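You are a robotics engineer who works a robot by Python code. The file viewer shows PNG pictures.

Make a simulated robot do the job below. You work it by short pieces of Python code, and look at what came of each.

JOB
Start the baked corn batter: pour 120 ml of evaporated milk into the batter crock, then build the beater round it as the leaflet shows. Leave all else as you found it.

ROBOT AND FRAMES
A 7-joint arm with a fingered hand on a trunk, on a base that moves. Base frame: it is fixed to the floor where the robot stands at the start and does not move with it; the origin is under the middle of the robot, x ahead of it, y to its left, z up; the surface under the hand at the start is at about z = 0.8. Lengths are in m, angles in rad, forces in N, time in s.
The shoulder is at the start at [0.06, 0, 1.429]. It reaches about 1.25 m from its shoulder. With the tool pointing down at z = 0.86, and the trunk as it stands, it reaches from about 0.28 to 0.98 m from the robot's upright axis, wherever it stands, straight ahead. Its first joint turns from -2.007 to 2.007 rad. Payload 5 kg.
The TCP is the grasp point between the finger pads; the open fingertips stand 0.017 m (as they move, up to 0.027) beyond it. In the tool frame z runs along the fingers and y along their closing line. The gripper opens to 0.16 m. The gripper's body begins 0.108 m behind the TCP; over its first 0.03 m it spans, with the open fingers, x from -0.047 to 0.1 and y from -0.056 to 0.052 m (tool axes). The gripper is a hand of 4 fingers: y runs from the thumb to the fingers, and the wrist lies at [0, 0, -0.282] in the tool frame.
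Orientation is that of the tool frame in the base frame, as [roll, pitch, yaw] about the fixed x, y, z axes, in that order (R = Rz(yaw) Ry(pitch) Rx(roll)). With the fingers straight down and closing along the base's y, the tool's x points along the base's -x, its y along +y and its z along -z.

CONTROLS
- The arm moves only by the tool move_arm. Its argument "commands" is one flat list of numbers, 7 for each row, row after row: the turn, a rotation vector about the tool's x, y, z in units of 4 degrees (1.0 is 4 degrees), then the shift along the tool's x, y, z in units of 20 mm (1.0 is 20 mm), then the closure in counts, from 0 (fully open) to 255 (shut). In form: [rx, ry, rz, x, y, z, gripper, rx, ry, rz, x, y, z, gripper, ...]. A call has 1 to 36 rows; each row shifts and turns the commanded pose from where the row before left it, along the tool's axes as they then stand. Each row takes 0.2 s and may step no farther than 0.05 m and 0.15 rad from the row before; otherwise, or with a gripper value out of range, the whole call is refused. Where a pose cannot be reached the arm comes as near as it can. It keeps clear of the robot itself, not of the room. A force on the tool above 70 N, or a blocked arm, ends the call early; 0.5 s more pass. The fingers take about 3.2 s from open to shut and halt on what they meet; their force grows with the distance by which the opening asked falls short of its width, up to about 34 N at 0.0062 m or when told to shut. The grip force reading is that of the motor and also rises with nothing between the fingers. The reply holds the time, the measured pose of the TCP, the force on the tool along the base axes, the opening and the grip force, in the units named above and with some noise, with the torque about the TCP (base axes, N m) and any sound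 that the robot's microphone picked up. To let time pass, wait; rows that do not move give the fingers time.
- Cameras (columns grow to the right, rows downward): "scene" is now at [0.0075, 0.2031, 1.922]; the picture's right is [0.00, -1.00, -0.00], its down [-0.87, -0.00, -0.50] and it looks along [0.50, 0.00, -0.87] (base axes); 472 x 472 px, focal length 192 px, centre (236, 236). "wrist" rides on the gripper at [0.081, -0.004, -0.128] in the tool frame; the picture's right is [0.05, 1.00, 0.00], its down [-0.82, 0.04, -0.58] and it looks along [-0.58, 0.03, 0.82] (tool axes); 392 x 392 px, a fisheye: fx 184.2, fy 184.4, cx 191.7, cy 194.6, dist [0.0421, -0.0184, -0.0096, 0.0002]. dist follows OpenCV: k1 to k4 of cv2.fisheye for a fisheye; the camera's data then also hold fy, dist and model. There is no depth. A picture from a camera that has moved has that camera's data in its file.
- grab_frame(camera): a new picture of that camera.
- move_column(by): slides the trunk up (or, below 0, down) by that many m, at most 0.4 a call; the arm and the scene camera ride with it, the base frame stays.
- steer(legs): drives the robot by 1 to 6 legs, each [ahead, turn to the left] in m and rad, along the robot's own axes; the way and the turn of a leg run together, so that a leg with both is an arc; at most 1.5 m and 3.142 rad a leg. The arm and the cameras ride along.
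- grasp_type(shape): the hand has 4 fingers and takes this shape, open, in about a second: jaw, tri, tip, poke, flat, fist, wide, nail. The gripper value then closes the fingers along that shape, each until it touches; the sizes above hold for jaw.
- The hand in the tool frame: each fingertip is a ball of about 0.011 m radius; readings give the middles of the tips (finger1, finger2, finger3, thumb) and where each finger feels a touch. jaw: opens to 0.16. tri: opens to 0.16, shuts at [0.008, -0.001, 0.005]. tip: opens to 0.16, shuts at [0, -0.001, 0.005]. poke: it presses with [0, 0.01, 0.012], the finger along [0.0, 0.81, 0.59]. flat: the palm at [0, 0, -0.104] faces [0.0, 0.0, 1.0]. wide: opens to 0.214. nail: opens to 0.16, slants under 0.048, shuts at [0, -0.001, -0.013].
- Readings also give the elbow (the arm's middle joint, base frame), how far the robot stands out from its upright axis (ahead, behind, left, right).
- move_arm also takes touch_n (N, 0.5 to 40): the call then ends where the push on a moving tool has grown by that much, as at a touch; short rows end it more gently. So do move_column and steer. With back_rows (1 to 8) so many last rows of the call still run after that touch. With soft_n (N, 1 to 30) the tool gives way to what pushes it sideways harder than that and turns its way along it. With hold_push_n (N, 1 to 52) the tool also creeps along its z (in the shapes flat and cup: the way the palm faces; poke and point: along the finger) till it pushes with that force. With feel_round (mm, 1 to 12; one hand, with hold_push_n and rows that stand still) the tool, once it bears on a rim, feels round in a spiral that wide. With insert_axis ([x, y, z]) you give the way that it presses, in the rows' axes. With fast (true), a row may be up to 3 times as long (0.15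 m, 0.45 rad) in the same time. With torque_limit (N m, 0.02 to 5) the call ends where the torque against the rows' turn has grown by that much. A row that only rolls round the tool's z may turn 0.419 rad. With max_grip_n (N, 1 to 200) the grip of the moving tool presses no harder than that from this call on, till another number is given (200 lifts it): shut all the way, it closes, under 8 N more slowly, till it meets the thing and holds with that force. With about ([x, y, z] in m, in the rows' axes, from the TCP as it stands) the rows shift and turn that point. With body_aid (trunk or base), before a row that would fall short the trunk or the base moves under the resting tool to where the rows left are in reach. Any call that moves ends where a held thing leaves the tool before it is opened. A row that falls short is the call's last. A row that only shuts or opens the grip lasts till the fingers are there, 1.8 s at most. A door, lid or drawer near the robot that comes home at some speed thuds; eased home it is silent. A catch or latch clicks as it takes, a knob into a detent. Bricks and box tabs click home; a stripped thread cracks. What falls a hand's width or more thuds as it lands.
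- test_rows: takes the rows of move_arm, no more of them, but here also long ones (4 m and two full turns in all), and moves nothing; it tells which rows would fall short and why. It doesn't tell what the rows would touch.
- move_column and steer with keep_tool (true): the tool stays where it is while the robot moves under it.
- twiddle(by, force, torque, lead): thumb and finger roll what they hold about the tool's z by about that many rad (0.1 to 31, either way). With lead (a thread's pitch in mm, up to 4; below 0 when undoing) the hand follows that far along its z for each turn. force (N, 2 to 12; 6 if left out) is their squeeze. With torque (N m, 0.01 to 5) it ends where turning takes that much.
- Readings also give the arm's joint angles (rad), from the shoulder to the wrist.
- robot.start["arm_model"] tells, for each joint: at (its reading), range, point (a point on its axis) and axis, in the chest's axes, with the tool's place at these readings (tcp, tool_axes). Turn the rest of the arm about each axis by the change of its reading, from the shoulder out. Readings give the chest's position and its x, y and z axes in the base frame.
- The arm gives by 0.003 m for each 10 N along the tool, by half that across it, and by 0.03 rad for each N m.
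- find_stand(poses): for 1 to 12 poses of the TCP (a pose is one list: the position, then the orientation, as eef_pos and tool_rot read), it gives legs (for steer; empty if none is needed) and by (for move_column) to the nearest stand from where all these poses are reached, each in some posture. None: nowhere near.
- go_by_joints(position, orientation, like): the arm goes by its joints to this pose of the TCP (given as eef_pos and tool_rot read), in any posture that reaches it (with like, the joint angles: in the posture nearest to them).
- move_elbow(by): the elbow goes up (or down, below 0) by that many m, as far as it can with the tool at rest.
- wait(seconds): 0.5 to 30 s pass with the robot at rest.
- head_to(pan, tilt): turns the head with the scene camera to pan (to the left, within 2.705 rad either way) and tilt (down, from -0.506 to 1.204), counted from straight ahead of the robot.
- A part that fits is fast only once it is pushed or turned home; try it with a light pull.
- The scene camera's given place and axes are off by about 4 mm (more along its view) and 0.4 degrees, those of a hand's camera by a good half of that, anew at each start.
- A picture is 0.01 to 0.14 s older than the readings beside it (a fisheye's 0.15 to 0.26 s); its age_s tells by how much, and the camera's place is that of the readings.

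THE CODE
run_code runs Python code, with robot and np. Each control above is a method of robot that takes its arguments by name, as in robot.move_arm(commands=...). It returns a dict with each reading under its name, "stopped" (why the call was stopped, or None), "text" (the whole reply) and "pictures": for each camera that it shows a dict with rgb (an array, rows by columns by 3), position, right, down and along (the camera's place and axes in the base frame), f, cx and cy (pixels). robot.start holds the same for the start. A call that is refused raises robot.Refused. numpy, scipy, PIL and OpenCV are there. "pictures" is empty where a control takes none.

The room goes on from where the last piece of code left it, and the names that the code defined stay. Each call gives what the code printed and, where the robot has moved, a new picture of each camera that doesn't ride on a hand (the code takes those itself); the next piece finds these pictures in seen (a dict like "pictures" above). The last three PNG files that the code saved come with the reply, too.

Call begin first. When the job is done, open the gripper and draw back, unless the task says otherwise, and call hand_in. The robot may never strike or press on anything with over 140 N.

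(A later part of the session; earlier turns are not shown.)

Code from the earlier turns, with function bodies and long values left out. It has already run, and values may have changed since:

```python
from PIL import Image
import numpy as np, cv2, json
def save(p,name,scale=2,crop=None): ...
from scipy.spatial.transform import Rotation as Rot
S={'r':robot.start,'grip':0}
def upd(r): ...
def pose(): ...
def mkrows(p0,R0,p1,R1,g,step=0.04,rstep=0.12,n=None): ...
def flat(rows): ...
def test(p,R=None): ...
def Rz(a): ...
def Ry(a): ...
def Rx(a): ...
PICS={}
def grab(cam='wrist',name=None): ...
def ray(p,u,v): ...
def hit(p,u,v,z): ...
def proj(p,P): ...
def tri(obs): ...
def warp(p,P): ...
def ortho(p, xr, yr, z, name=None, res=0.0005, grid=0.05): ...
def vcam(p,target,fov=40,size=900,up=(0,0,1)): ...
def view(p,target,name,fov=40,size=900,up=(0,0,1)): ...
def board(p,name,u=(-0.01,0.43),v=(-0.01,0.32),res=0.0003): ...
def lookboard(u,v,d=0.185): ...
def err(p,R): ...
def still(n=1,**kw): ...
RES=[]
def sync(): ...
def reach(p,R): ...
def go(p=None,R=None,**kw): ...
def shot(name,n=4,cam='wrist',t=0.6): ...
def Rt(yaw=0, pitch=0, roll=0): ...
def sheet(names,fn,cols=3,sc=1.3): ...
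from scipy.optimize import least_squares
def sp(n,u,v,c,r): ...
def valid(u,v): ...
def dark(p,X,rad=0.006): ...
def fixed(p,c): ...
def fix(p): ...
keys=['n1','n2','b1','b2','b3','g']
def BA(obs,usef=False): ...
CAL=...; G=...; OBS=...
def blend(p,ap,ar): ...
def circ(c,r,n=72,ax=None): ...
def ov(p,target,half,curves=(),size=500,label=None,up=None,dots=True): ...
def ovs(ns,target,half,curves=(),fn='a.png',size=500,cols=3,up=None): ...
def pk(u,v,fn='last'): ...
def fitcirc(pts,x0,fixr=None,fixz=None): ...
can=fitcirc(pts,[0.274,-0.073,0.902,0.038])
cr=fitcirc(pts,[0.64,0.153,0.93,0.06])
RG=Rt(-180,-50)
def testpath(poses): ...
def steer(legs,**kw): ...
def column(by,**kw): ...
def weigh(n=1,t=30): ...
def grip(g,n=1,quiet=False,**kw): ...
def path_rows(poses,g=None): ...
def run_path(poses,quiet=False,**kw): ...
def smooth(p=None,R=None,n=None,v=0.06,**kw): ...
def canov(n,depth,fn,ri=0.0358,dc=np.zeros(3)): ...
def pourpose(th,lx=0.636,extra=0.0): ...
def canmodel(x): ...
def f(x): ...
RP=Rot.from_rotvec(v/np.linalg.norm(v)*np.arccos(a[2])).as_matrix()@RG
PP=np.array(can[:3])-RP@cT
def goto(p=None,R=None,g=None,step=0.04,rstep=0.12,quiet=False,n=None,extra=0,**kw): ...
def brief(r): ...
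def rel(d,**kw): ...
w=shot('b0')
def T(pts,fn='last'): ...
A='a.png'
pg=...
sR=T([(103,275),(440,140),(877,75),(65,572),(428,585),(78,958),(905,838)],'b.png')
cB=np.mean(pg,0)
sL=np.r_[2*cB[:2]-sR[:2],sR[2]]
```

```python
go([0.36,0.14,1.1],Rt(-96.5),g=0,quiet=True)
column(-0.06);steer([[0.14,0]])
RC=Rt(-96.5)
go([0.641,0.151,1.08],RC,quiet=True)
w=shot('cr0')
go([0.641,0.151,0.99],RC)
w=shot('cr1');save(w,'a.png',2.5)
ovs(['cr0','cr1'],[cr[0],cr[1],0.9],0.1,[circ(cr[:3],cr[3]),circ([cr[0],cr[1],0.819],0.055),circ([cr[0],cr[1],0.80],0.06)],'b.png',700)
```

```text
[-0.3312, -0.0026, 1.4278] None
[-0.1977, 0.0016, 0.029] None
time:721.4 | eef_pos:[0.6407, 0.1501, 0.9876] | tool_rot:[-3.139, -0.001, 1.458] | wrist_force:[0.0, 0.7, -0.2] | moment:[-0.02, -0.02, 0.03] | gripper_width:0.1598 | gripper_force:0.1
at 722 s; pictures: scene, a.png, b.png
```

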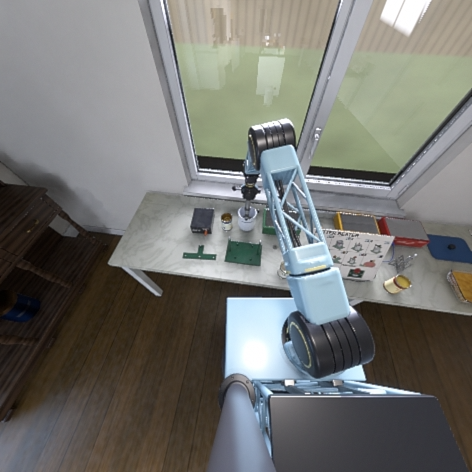

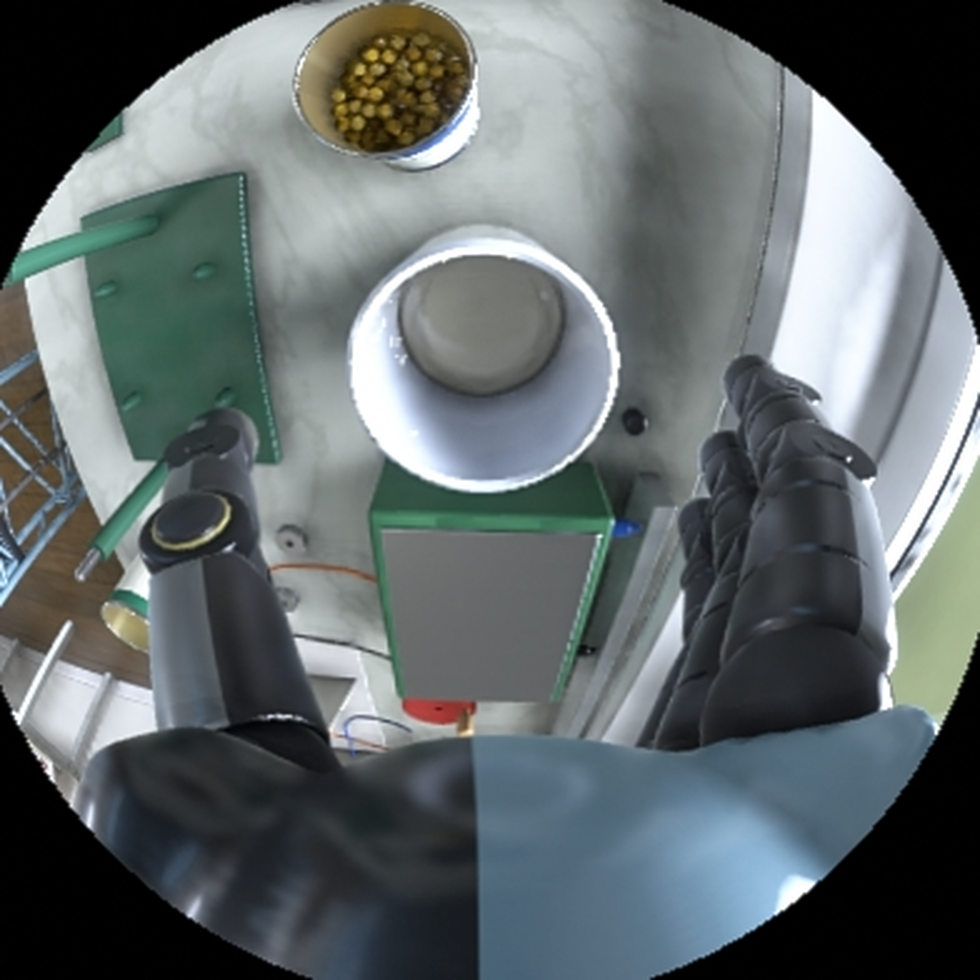

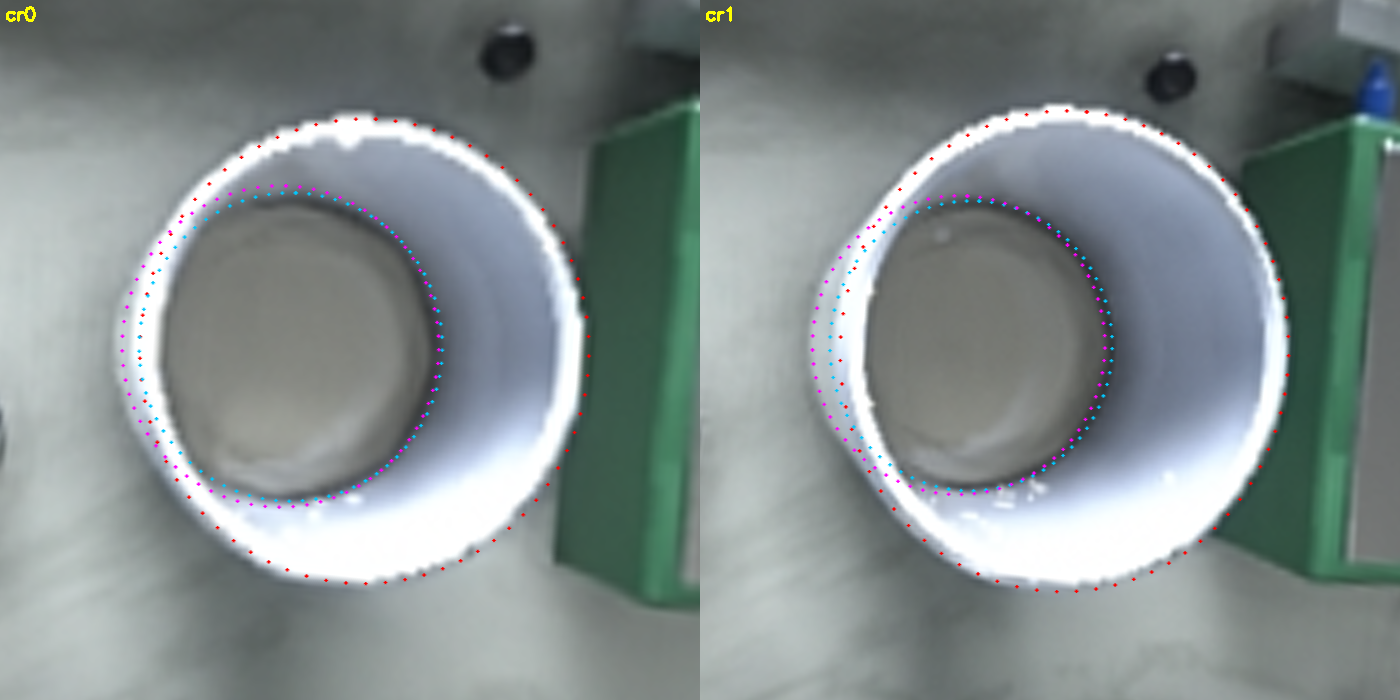

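```python
go([0.6415,0.1515,0.903],RC,step=0.01,touch_n=4)
w=shot('cr2');save(w,'a.png',2.5)
for g in (30,45): grip(g,2,quiet=True,max_grip_n=30)
grip(255,6,max_grip_n=30)
w=shot('cr3');save(w,'b.png',2.5);brief(S['r'])
```

```text
time:725.9 | eef_pos:[0.6412, 0.1529, 0.9024] | tool_rot:[-3.14, -0.001, 1.458] | wrist_force:[-0.8, 0.9, -0.2] | moment:[0.05, 0.0, 0.02] | gripper_width:0.1598 | gripper_force:0.1
time:732.5 | eef_pos:[0.6407, 0.1529, 0.902] | tool_rot:[3.139, -0.001, 1.456] | wrist_force:[-2.2, 0.8, -0.2] | mean force:[-0.56, -0.05, -0.09] | moment:[-0.03, -0.18, -0.03] | gripper_width:0.1079 | gripper_force:30.1
    ['touch: [[0.0271, 0.0542, 0.0066], [-0.0009, 0.0604, 0.0056], [-0.0274, 0.054, 0.0053], [-0.0009, -0.0613, 0.0042]]']
   tips [[0.0292, 0.0596, 0.0059], [-0.0002, 0.0692, 0.0062], [-0.0301, 0.0613, 0.0059], [-0.0009, -0.0718, 0.0038]]
time:733.1 | eef_pos:[0.6407, 0.1529, 0.902] | tool_rot:[3.141, -0.002, 1.455] | wrist_force:[-2.2, 0.1, 0.0] | mean force:[-2.09, 0.16, -0.21] | moment:[-0.04, -0.21, -0.03] | gripper_width:0.1079 | gripper_force:30.3
    ['touch: [[0.0271, 0.0529, 0.0056], [-0.0015, 0.0616, 0.0063], [-0.0269, 0.0538, 0.006], [-0.001, -0.0616, 0.0042]]']
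at 733 s; pictures: scene, a.png, b.png
```

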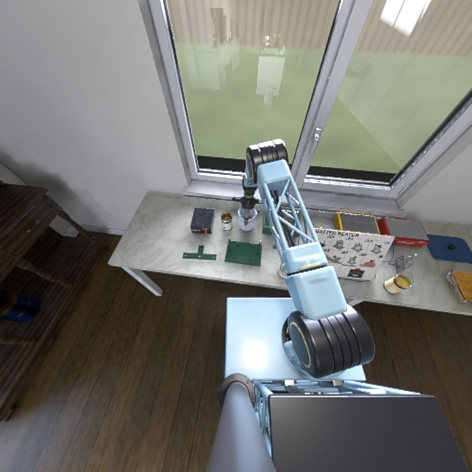

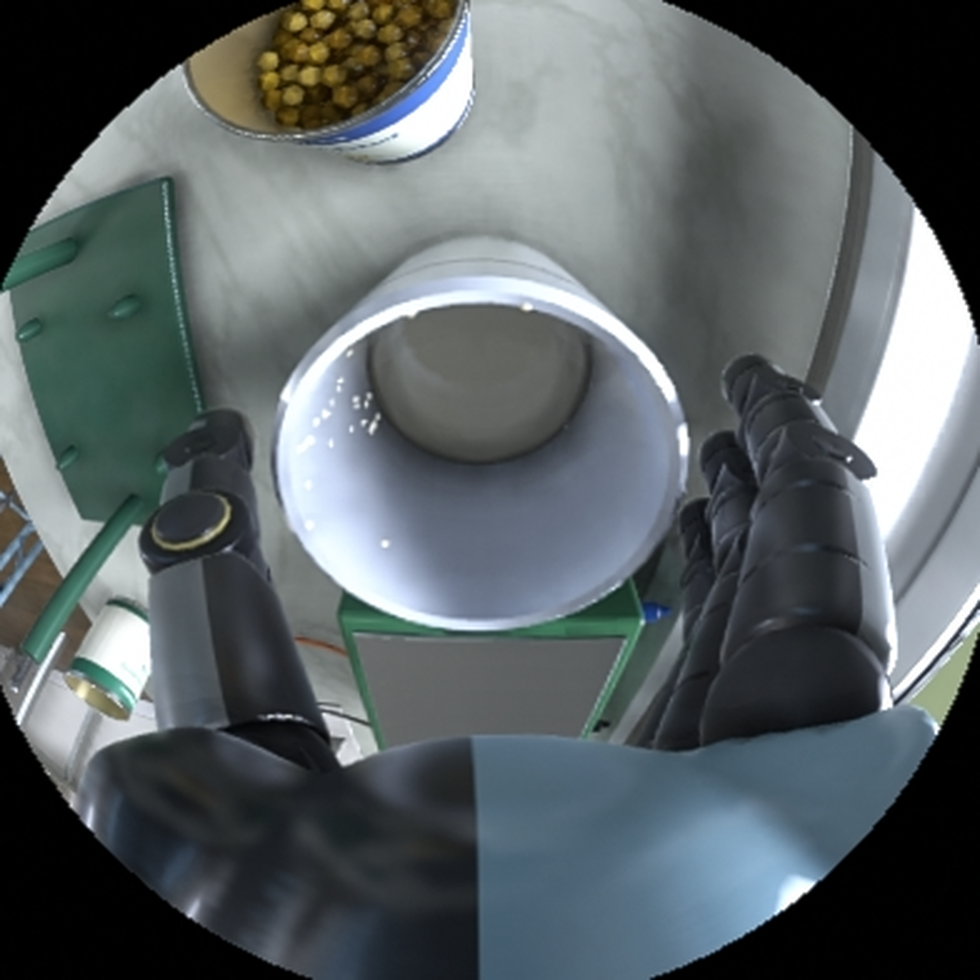

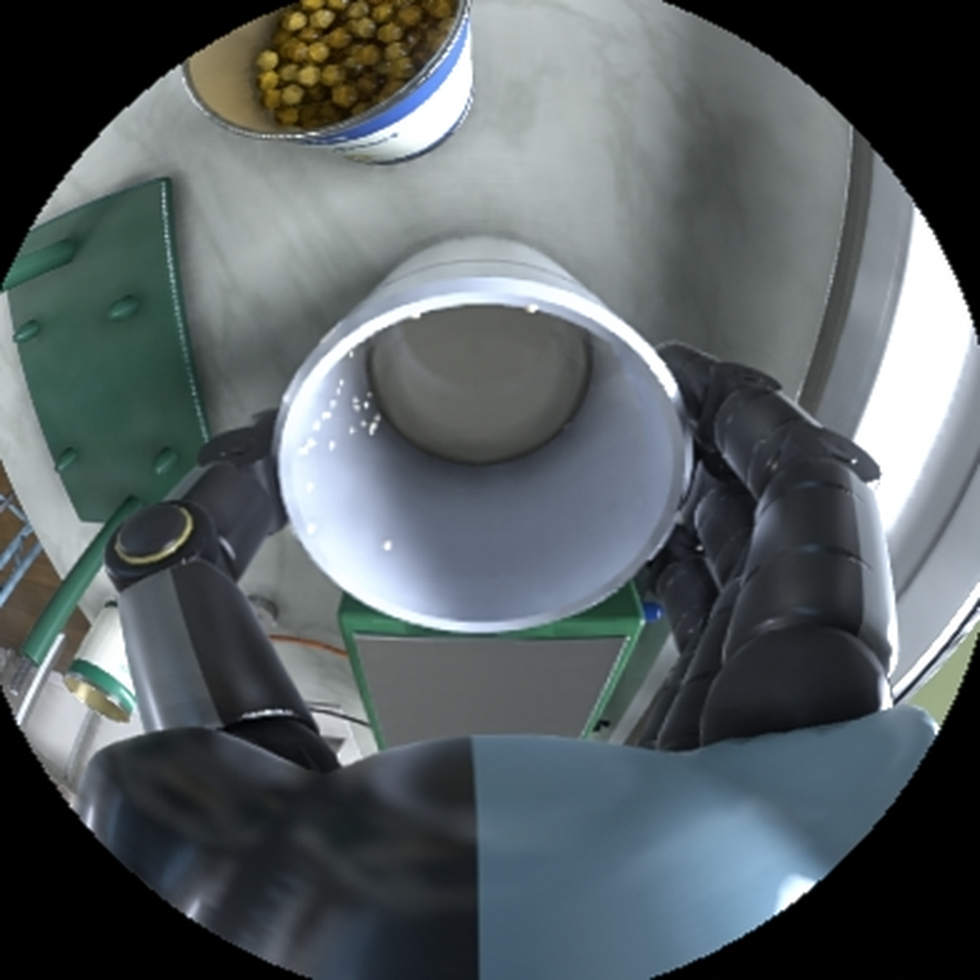

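```python
smooth(S['cmd'][0]+[0,0,0.05],n=12)
W=weigh(1,4)
w=shot('cr4');save(w,'a.png',2.5);brief(S['r'])
pm,Rm=w['tcp'];c=pm+[0,0,0.0275]
ovs(['cr4'],c,0.075,[circ(c,0.060),circ(c-[0,0,0.128],0.06),circ(c-[0,0,0.109],0.055)],'b.png',900,up=(1,0,0))
```

```text
time:735.8 | eef_pos:[0.6422, 0.1504, 0.9522] | tool_rot:[-3.138, -0.001, 1.455] | wrist_force:[-0.1, -0.9, -8.8] | moment:[0.03, -0.01, -0.02] | gripper_width:0.1079 | gripper_force:29.9
    ['touch: [[0.0264, 0.0535, 0.0066], [-0.0016, 0.0611, 0.0062], [-0.0269, 0.0543, 0.0053], [-0.001, -0.0609, 0.0036]]']
mean force [[0.1, 0.01, -8.36]]
time:740.4 | eef_pos:[0.6423, 0.1505, 0.952] | tool_rot:[-3.138, -0.001, 1.455] | wrist_force:[0.2, -0.2, -8.7] | mean force:[-0.28, 0.29, -8.24] | moment:[0.01, -0.01, 0.02] | gripper_width:0.1079 | gripper_force:29.9
    ['touch: [[0.027, 0.0545, 0.0057], [-0.0006, 0.0607, 0.0062], [-0.0265, 0.0545, 0.0057], [-0.001, -0.0618, 0.0036]]']
at 740 s; pictures: scene, a.png, b.png
```

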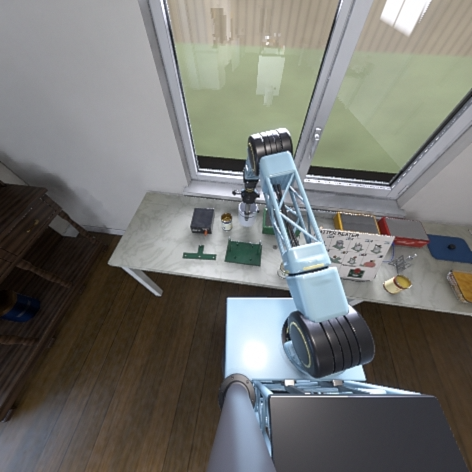

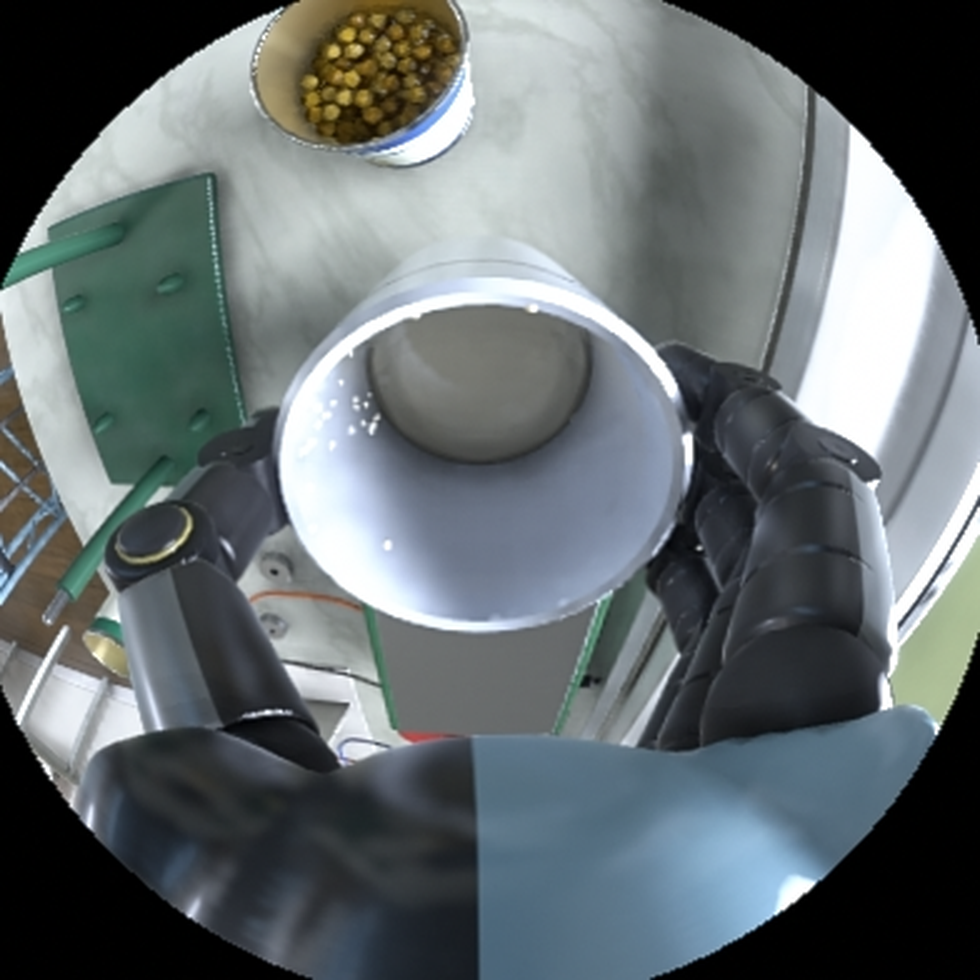

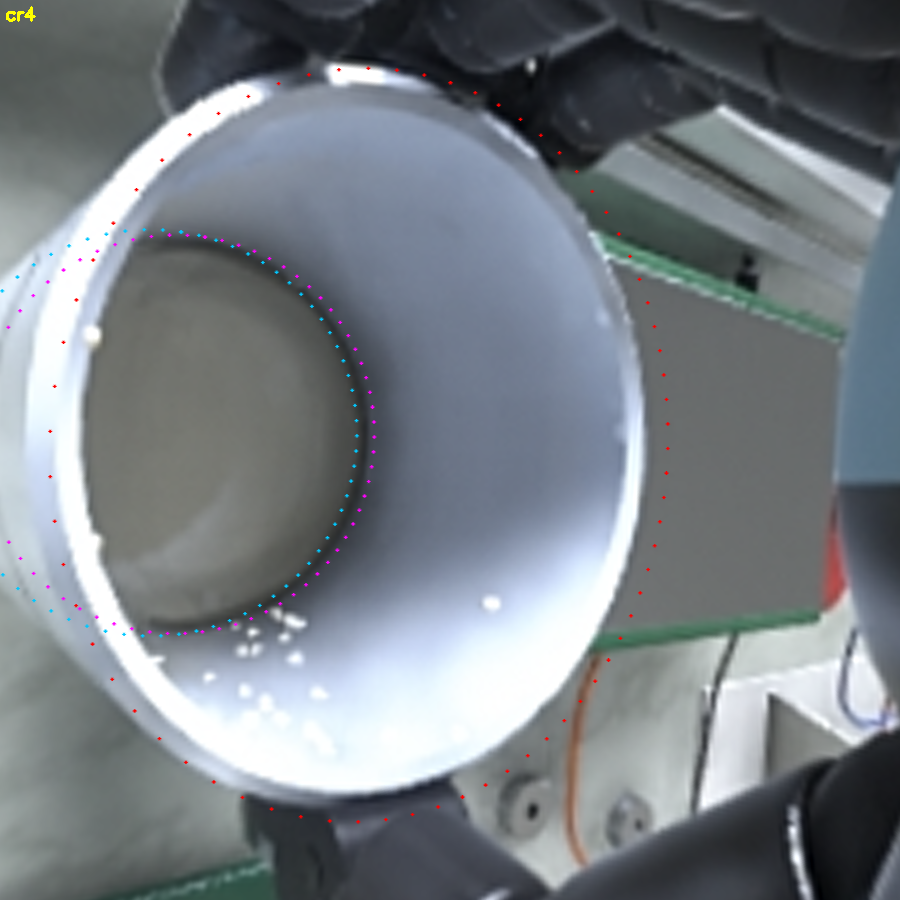

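```python
def ball(p,c,r=0.011): return circ(c,r,40,ax=np.array(c)-p['position'])
def tipov(n,c,fn):
    p=fixed(PICS[n],c);pm,Rm=p['tcp'];ims=[]
    for t in p['tips']:
        X=pm+Rm@np.array(t);ims.append(ov(p,X,0.02,[ball(p,X)],350,up=Rm[:,0])['im'])
    return np.hstack(ims)
Image.fromarray(np.vstack([tipov('b0',CAL,0),tipov('b0',CAL*0,0),tipov('k8',CAL,0),tipov('k8',CAL*0,0)])).save('a.png')
```

```text
at 740 s; pictures: a.png
```

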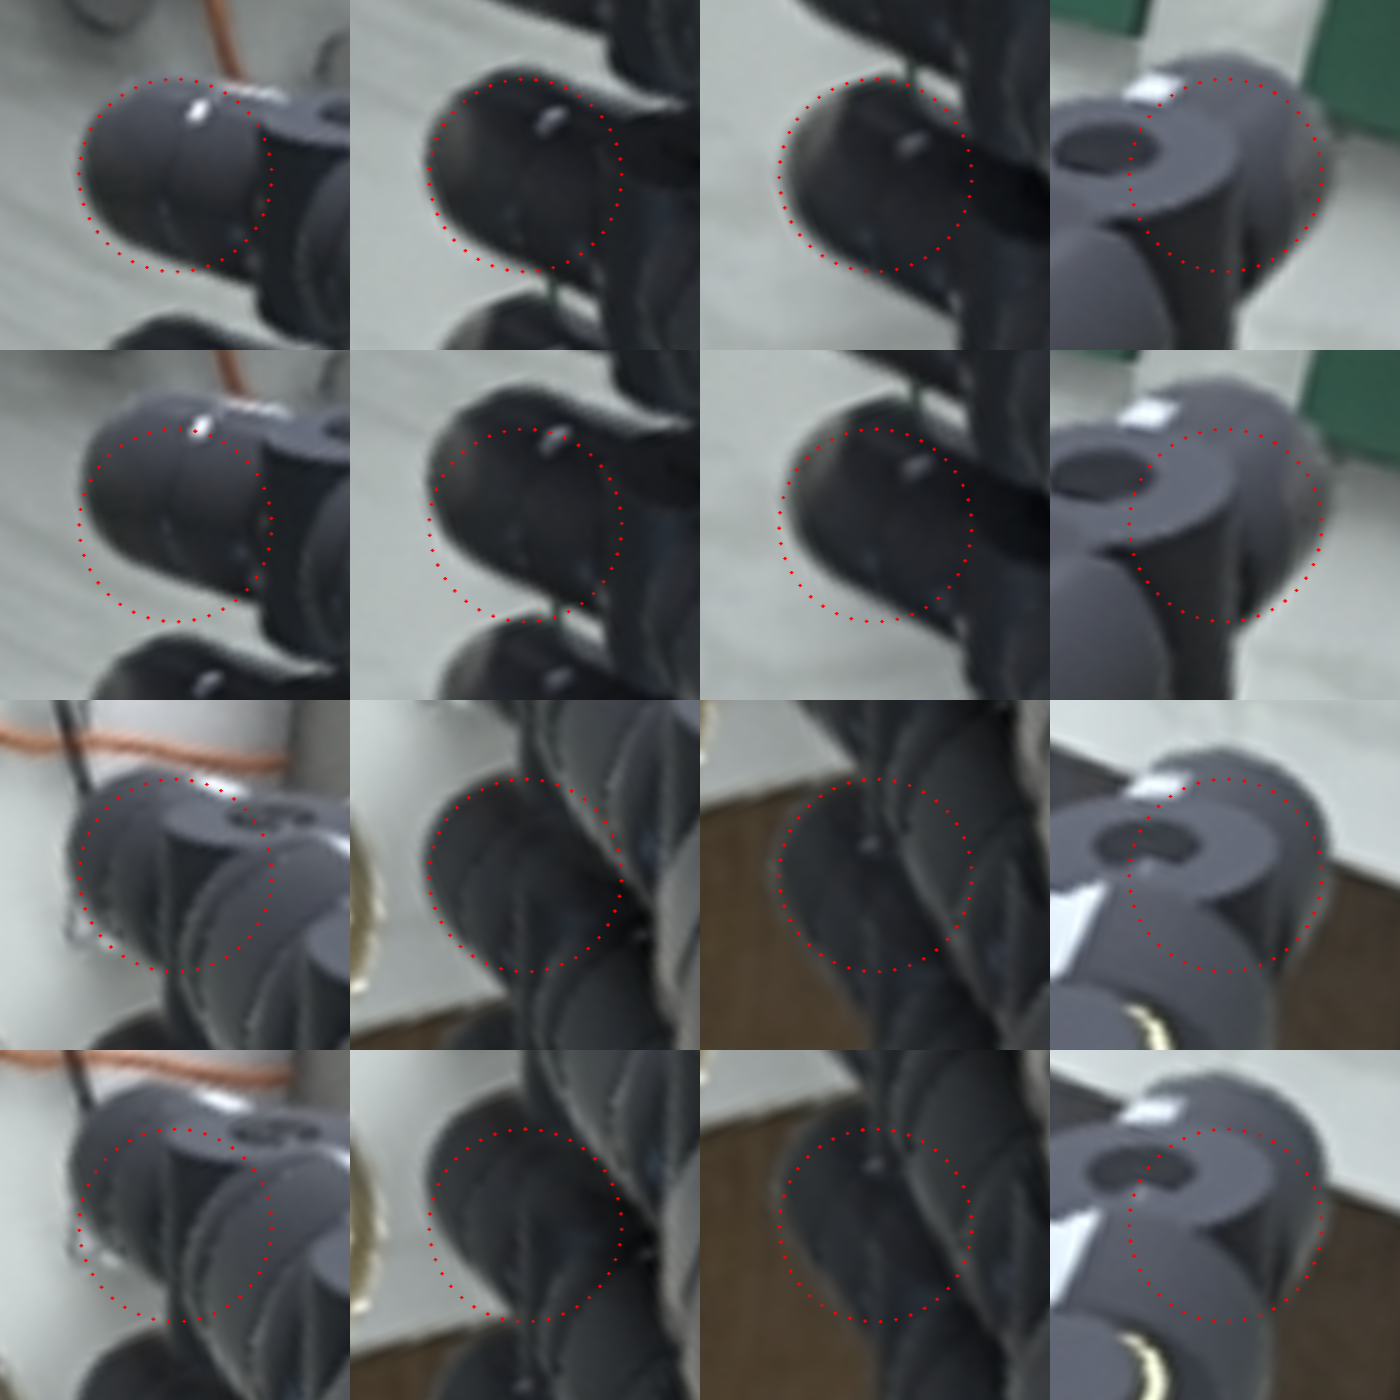

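```python
TIPOBS=[]
for n,offs in(('b0',[(2,-7),(-1,-8),(6,0),(0,-13)]),('k8',[(-8,-8),(0,-2),(-5,0),(-3,-15)])):
    p=fixed(PICS[n],CAL);pm,Rm=p['tcp']
    for t,o in zip(p['tips'],offs):
        X=pm+Rm@np.array(t);q=ov(p,X,0.02,[],350,up=Rm[:,0]);d=ray(q,175+o[0],175+o[1])
        TIPOBS.append((PICS[n],X,proj(p,p['position']+d)))
def BA2(obs):
    def f(x):
        c=x[:7];X=x[7:].reshape(-1,3);cache={};r=[]
        for k,p,u,v in obs:
            if id(p) not in cache:cache[id(p)]=fixed(p,c)
            r+=list(proj(cache[id(p)],X[keys.index(k)])-[u,v])
        for p,X_,uv in TIPOBS: r+=list((proj(fixed(p,c),X_)-uv)*0.6)
        return np.r_[r,c[:3]/0.005*0.4,c[3:6]/0.003*0.4,c[6]/1e-6,(x[7:]-x0[7:])*0.1]
    x0=np.r_[CAL,np.ravel([G[k] for k in keys])]
    s=least_squares(f,x0,loss='soft_l1',f_scale=0.7,x_scale=0.001)
    cov=np.linalg.inv(s.jac.T@s.jac)*0.4**2
    return s.x[:7],dict(zip(keys,s.x[7:].reshape(-1,3))),s.fun[:2*len(obs)].reshape(-1,2),np.sqrt(np.diag(cov))[:7]
CAL,G,res,sd=BA2(OBS);print(CAL.round(4),sd.round(4),np.std(res),{k:v.round(4) for k,v in G.items()})
for n in PICS:
    if PICS[n].get('model')=='fisheye':fix(PICS[n])
smooth([0.63,0.152,1.11],quiet=True)
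smooth([0.4013,0.1709,1.11],quiet=True)
smooth([0.4013,0.1709,0.955],touch_n=5)
w=shot('cr5');save(w,'a.png',2.5)
pm,Rm=w['tcp'];c=pm+[0,0,0.0255]
ovs(['cr5'],c-[0,-0.03,0.06],0.13,[circ(c,0.060),circ(c-[0,0,0.128],0.06),pg[0],pg[2],sL,sR],'b.png',1000,up=(1,0,0))
```

```text
[ 0.0023 -0.0006  0.0039 -0.0001  0.0037  0.0033 -0.    ] [0.0012 0.001  0.0008 0.0004 0.0004 0.0005 0.    ] 0.3667755428057386 {'n1': array([ 0.4105, -0.1224,  0.813 ]), 'n2': array([ 0.4484, -0.0368,  0.8123]), 'b1': array([0.366 , 0.3657, 0.8104]), 'b2': array([0.3695, 0.4558, 0.8104]), 'b3': array([0.3726, 0.5446, 0.8123]), 'g': array([ 0.5496, -0.352 ,  0.8114])}
time:754.1 | eef_pos:[0.4038, 0.171, 0.955] | tool_rot:[-3.138, -0.001, 1.455] | wrist_force:[-0.2, 0.2, -8.8] | moment:[0.01, -0.01, -0.01] | gripper_width:0.1072 | gripper_force:29.7
    ['touch: [[0.0272, 0.054, 0.006], [-0.0017, 0.0617, 0.0063], [-0.0274, 0.0549, 0.0053], [-0.0011, -0.061, 0.0044]]']
at 755 s; pictures: scene, a.png, b.png
```

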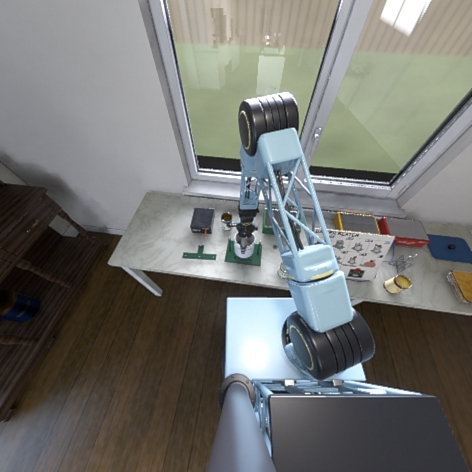

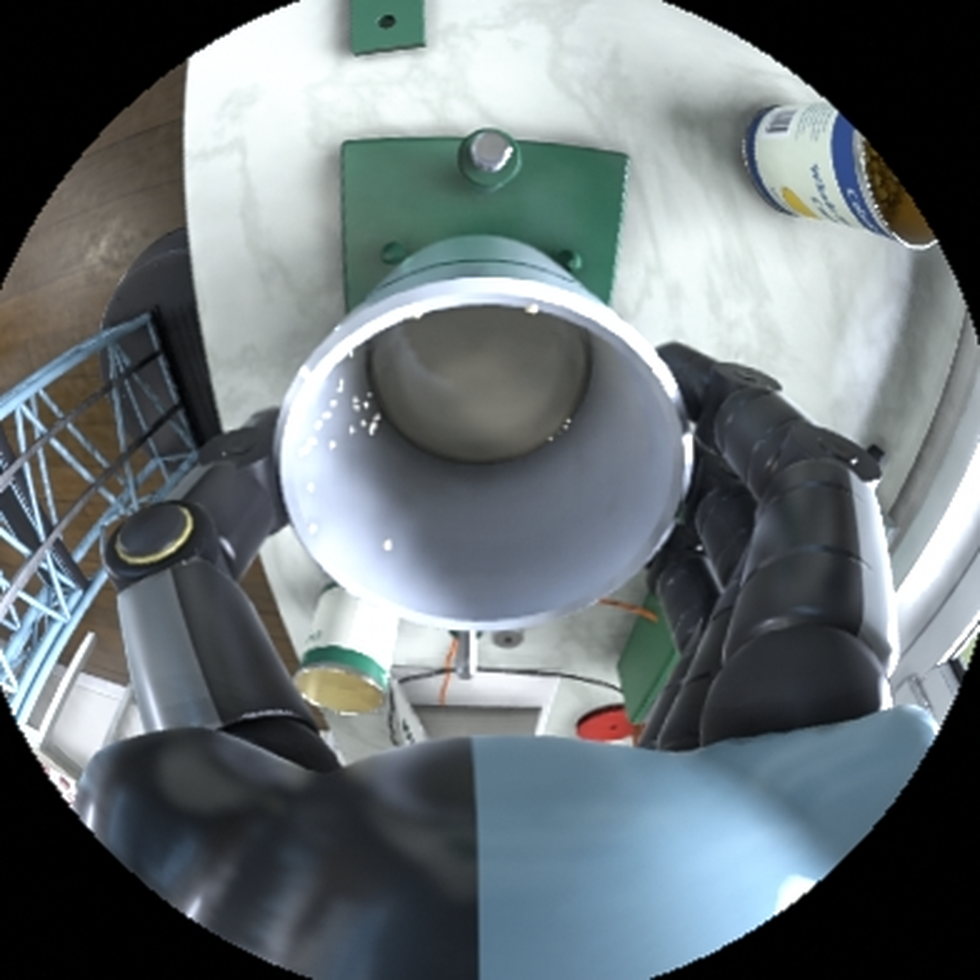

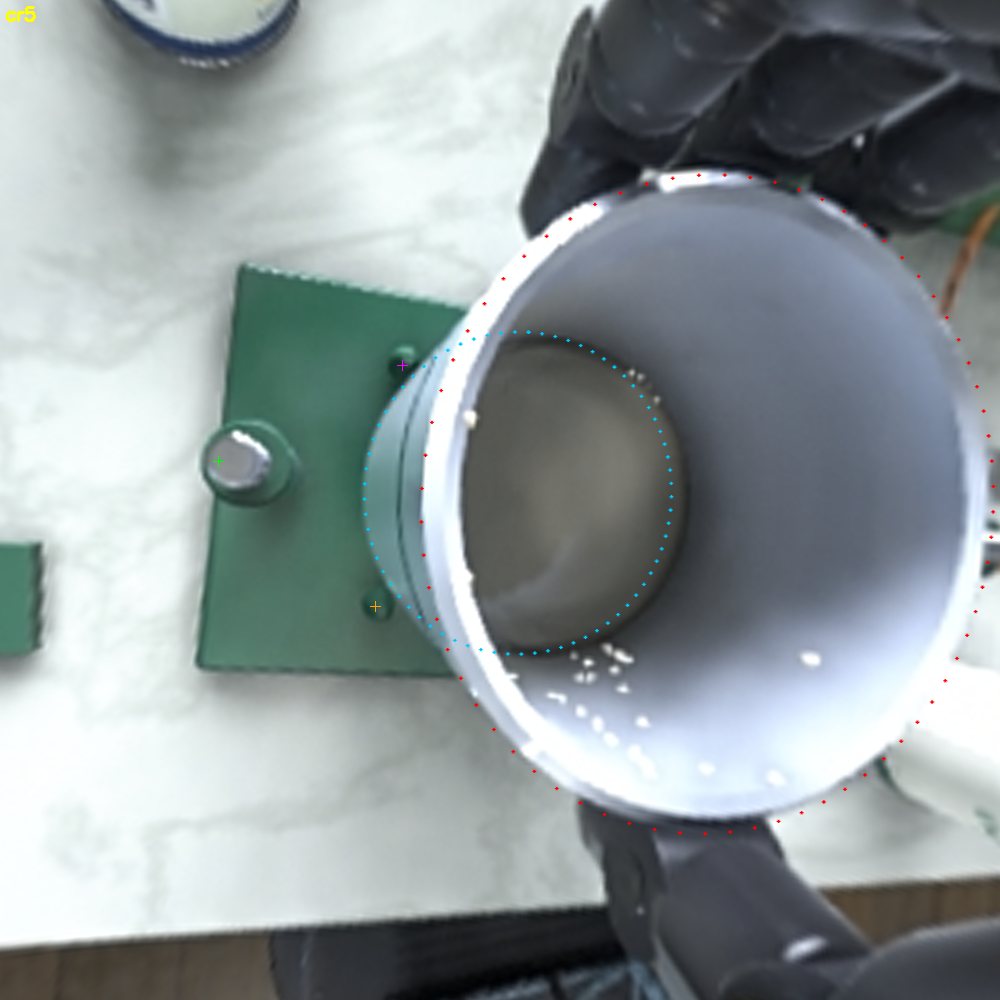

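```python
def fine(p,tol=0.0006,n=6,axes=(1,1,1),quiet=False,**kw):
    p=np.array(p,float);m=np.array(axes,float)
    for i in range(n):
        upd(robot.wait(seconds=0.5));e=(pose()[0]-p)*m
        if np.abs(e).max()<tol:break
        r=goto(S['cmd'][0]-e*0.8,quiet=True,**kw)
        if r['stopped']:break
    if not quiet: print('fine',i,((pose()[0]-p)*1000).round(1))
go([0.3995,0.1692,0.940],step=0.005,quiet=True)
fine([0.4005,0.1692,0.940])
r=rel([0,0,-0.032],step=0.002,touch_n=4)
W=weigh(1,2)
w=shot('cr6');brief(S['r'])
pm,Rm=w['tcp'];c=pm+[0,0,0.0255]
ovs(['cr6'],c-[0,-0.03,0.06],0.13,[circ(c,0.060),circ(c-[0,0,0.128],0.06),pg[0],pg[2],sL,sR],'b.png',1000,up=(1,0,0))
```

```text
fine 4 [-0.5  0.1 -0.4]
time:763.3 | eef_pos:[0.4008, 0.1693, 0.9176] | tool_rot:[-3.14, -0.001, 1.455] | wrist_force:[-0.2, 0.6, -7.3] | moment:[0.04, -0.04, 0.0] | gripper_width:0.1068 | gripper_force:29.9
    ['touch: [[0.0272, 0.0536, 0.0064], [-0.0009, 0.0601, 0.006], [-0.0275, 0.054, 0.0064], [-0.0007, -0.0605, 0.0035]]', "stopped in row 14: the force on the tool changed by as much as was asked; the commanded pose now lies on the row's line, as far along as the tool got"]
mean force [[-0.06, 0.23, -7.55]]
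time:765.9 | eef_pos:[0.4009, 0.1693, 0.9176] | tool_rot:[-3.14, -0.001, 1.455] | wrist_force:[0.4, -0.3, -7.4] | mean force:[-0.12, -0.04, -7.44] | moment:[-0.01, -0.02, -0.01] | gripper_width:0.1068 | gripper_force:30.2
    ['touch: [[0.0264, 0.0535, 0.0066], [-0.0001, 0.0611, 0.0062], [-0.0277, 0.0539, 0.0065], [-0.0011, -0.061, 0.0041]]']
at 766 s; pictures: scene, b.png
```

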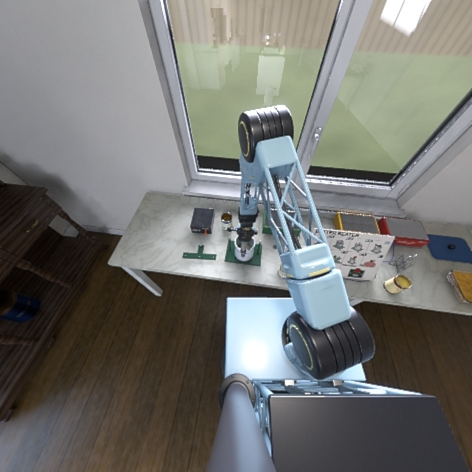

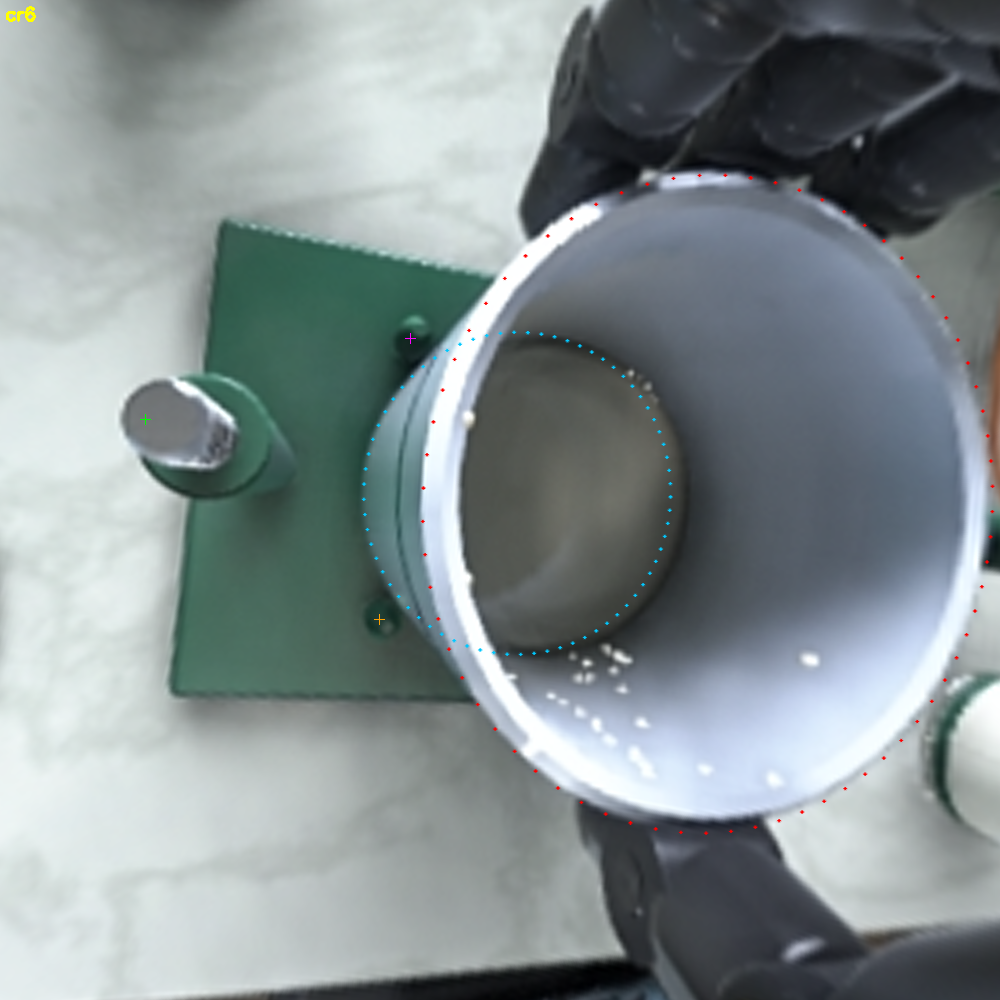

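```python
for i in range(5):
    r=rel([0,0,-0.0008],quiet=True);r=upd(robot.wait(seconds=1.5));print(r['eef_pos'],r['mean force'],r['moment'])
    if r['mean force'][2]>-0.5:break
```

```text
[0.4009, 0.1693, 0.9177] [-0.51, 0.15, -7.37] [-0.02, -0.02, 0.0]
[0.4012, 0.1692, 0.9175] [-0.56, -0.13, -6.05] [-0.04, -0.07, -0.06]
[0.4007, 0.1693, 0.9171] [-0.94, -0.75, -2.82] [-0.09, -0.23, -0.06]
[0.4007, 0.1693, 0.9171] [-1.05, -0.53, -2.87] [-0.04, -0.25, -0.04]
[0.4007, 0.1693, 0.9171] [-0.88, -0.59, -2.95] [-0.06, -0.2, 0.0]
at 776 s; pictures: scene
```

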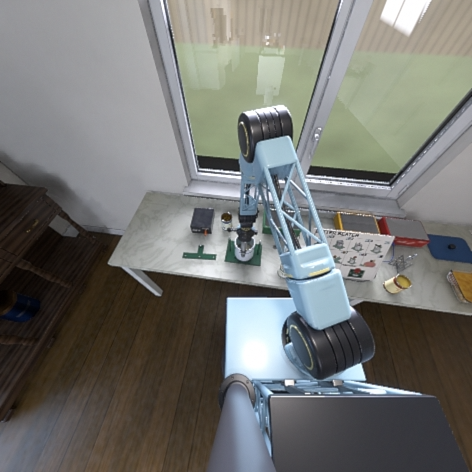

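```python
r=rel([0,0,-0.001],quiet=True,extra=3);brief(r)
for g in (85,75,65,50): grip(g,2,quiet=True)
grip(20,2)
w=shot('cr7')
go(S['cmd'][0]+[0,0,0.13],step=0.02,quiet=True)
w=shot('cr8')
go([0.36,0.17,1.06],Rt(-180,-10),quiet=True);w=shot('cr9')
go([0.40,0.17,1.06],Rt(-135,0),quiet=True);w=shot('cr10')
c=np.array([0.4013,0.170,0.941])
ovs(['cr7','cr8','cr9','cr10'],c-[0,0,0.03],0.12,[circ(c,0.0595),circ(c-[0,0,0.128],0.0595),sL,sR],'b.png',700,2,up=(1,0,0))
```

```text
time:776.5 | eef_pos:[0.3999, 0.1694, 0.916] | tool_rot:[3.133, -0.002, 1.453] | wrist_force:[-1.9, -1.4, -0.5] | mean force:[-0.93, -0.59, -0.45] | moment:[-0.03, -0.35, -0.05] | gripper_width:0.1075 | gripper_force:29.7
    ['touch: [[0.0271, 0.0544, 0.0061], [-0.001, 0.061, 0.0066], [-0.0271, 0.0546, 0.0055], [-0.0018, -0.0607, 0.0048]]']
time:782.0 | eef_pos:[0.4, 0.1697, 0.9159] | tool_rot:[3.133, -0.002, 1.454] | wrist_force:[-0.8, 0.4, 0.2] | mean force:[-0.08, 0.22, 0.15] | moment:[0.02, -0.02, 0.02] | gripper_width:0.1457 | gripper_force:0.0
   tips [[0.0296, 0.0836, 0.0066], [-0.0003, 0.0852, 0.0065], [-0.0299, 0.0839, 0.0063], [-0.0001, -0.0859, 0.0042]]
at 791 s; pictures: scene, b.png
```

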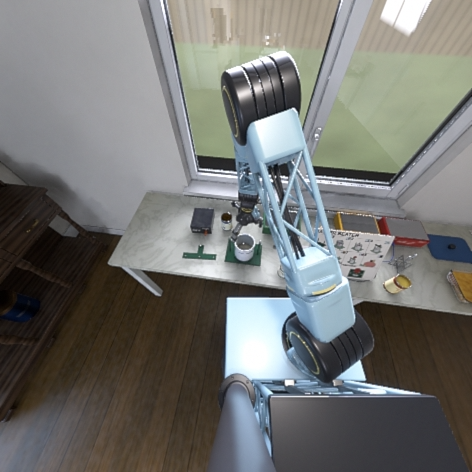

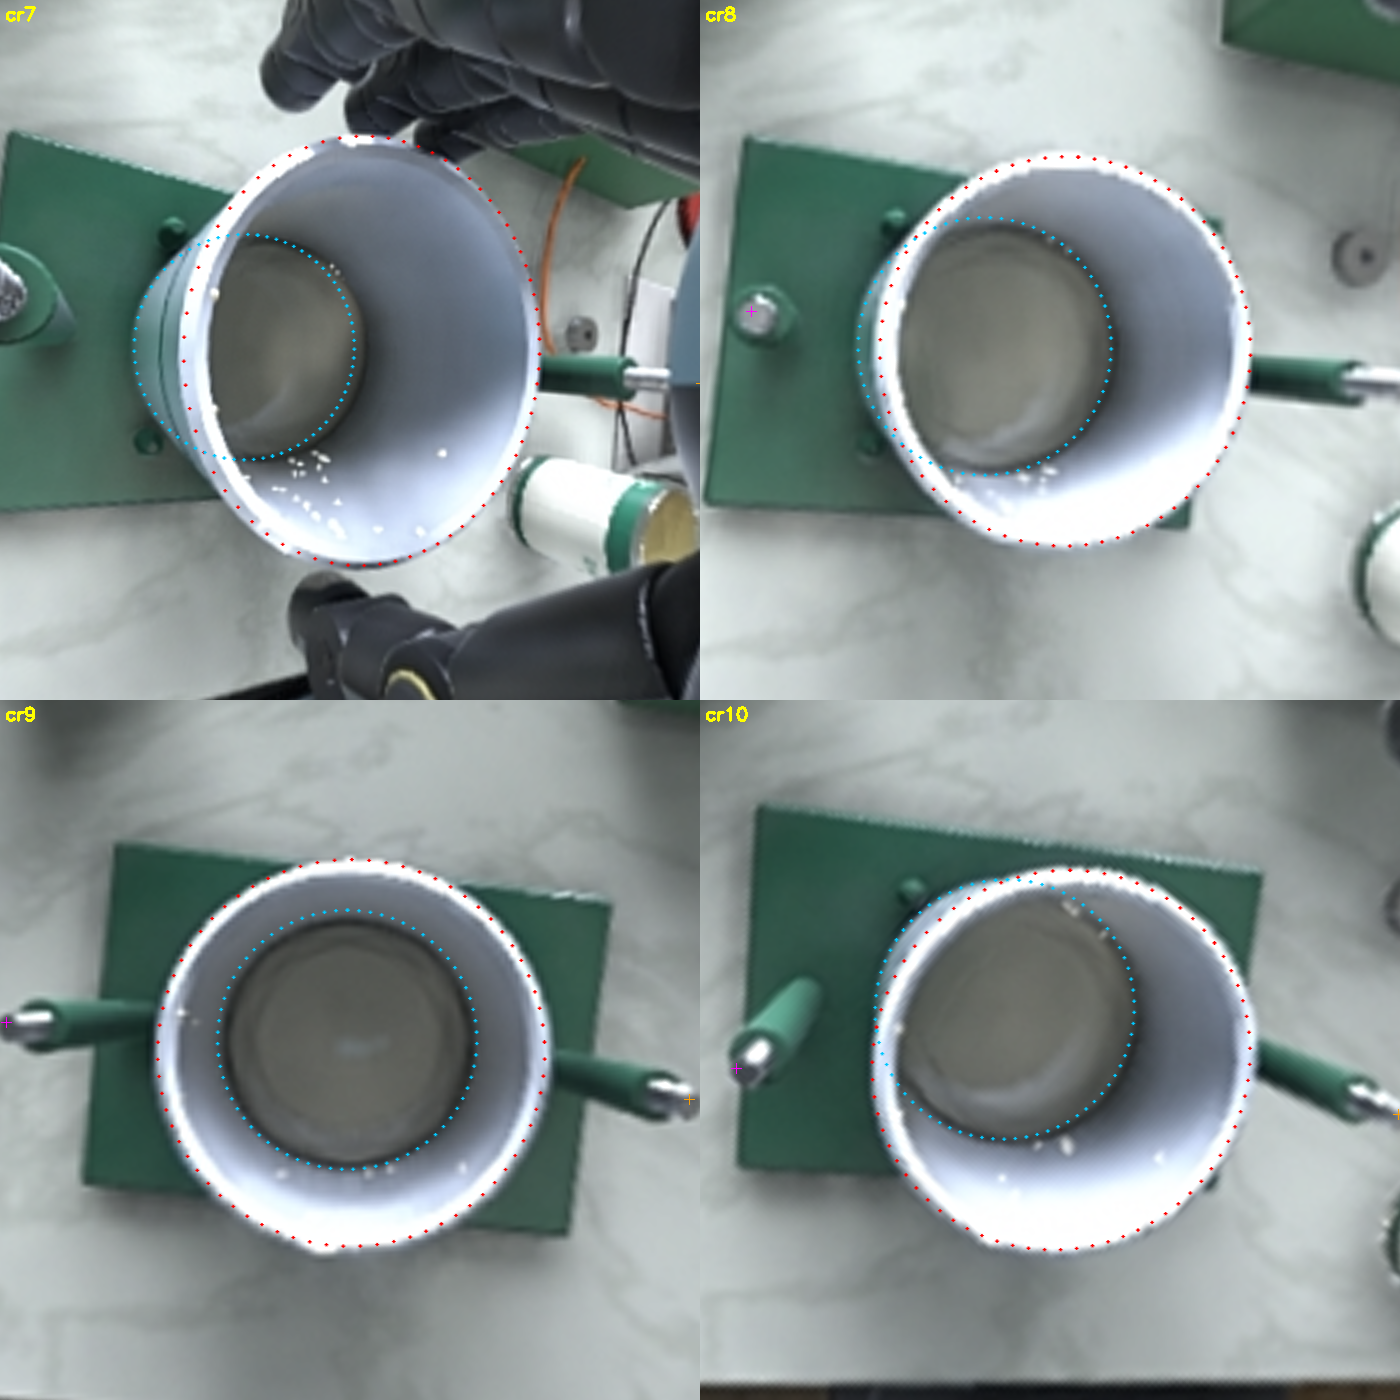

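```python
go([0.40,0.17,1.1],Rt(-90,0),quiet=True)
def shape(s):
    r=upd(robot.grasp_type(shape=s));S['grip']=0;return r
SH={}
for s in('tip','tri','nail'):
    r=shape(s);print(s,r['gripper_width'],r['fingertips'])
    for g in(150,190,215,240):
        r=grip(g,2,quiet=True);print('  ',g,r['gripper_width'],r['fingertips'])
        if g in(150,215): shot(f'{s}{g}',1)
sheet([f'{s}{g}' for g in(150,215) for s in('tip','tri','nail')],'a.png')
```

```text
tip 0.1583 [[0.0301, 0.1223, -0.0123], [-0.0001, 0.0906, 0.006], [-0.0293, 0.1235, -0.0137], [0.0001, -0.0925, 0.0047]]
   150 0.0665 [[0.0301, 0.1183, -0.0093], [-0.0003, 0.0435, 0.0056], [-0.0297, 0.1253, -0.0156], [-0.0004, -0.0456, 0.0038]]
   190 0.0406 [[0.03, 0.1246, -0.0152], [-0.0007, 0.0307, 0.0067], [-0.0301, 0.1231, -0.0128], [-0.0003, -0.0316, 0.0045]]
   215 0.0233 [[0.03, 0.1246, -0.0152], [-0.0003, 0.0219, 0.006], [-0.0301, 0.1213, -0.011], [0.0002, -0.0252, 0.004]]
   240 0.0095 [[0.03, 0.1236, -0.0149], [0.0007, 0.0154, 0.0058], [-0.0301, 0.1247, -0.0144], [-0.0005, -0.0173, 0.0043]]
tri 0.1598 [[0.0303, 0.0904, 0.006], [0.0003, 0.0879, 0.0082], [-0.0301, 0.1247, -0.0144], [0.0001, -0.0877, 0.006]]
   150 0.0659 [[0.0298, 0.0437, 0.0075], [0.0002, 0.0437, 0.0066], [-0.0301, 0.1247, -0.0144], [0.001, -0.0472, 0.0039]]
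   190 0.0401 [[0.0307, 0.0295, 0.0059], [0.0001, 0.031, 0.0063], [-0.0301, 0.1247, -0.0144], [0.0004, -0.032, 0.004]]
   215 0.0244 [[0.0299, 0.0228, 0.0067], [-0.0001, 0.0232, 0.0063], [-0.0297, 0.1238, -0.0143], [-0.0005, -0.0248, 0.0046]]
   240 0.0088 [[0.0292, 0.0093, 0.004], [-0.0001, 0.0109, 0.0036], [-0.0295, 0.1215, -0.0115], [0.0005, -0.0099, 0.0007]]
nail 0.16 [[0.03, 0.1201, -0.0124], [0.0006, 0.0892, 0.0068], [-0.0301, 0.1254, -0.0143], [0.0001, -0.0879, 0.006]]
   150 0.0664 [[0.0303, 0.125, -0.0147], [0.0, 0.0403, 0.0023], [-0.0298, 0.1243, -0.0151], [0.0, -0.0448, 0.0008]]
   190 0.04 [[0.03, 0.1222, -0.0122], [-0.0002, 0.0308, -0.0115], [-0.0298, 0.1251, -0.0147], [-0.0003, -0.0335, -0.0121]]
   215 0.0234 [[0.03, 0.1222, -0.0122], [0.0004, 0.0221, -0.0124], [-0.0298, 0.1251, -0.0147], [0.0001, -0.0252, -0.0141]]
   240 0.0089 [[0.0296, 0.1241, -0.0141], [0.0004, 0.0149, -0.0118], [-0.0298, 0.1251, -0.0147], [0.0008, -0.0179, -0.0141]]
at 822 s; pictures: scene, a.png
```

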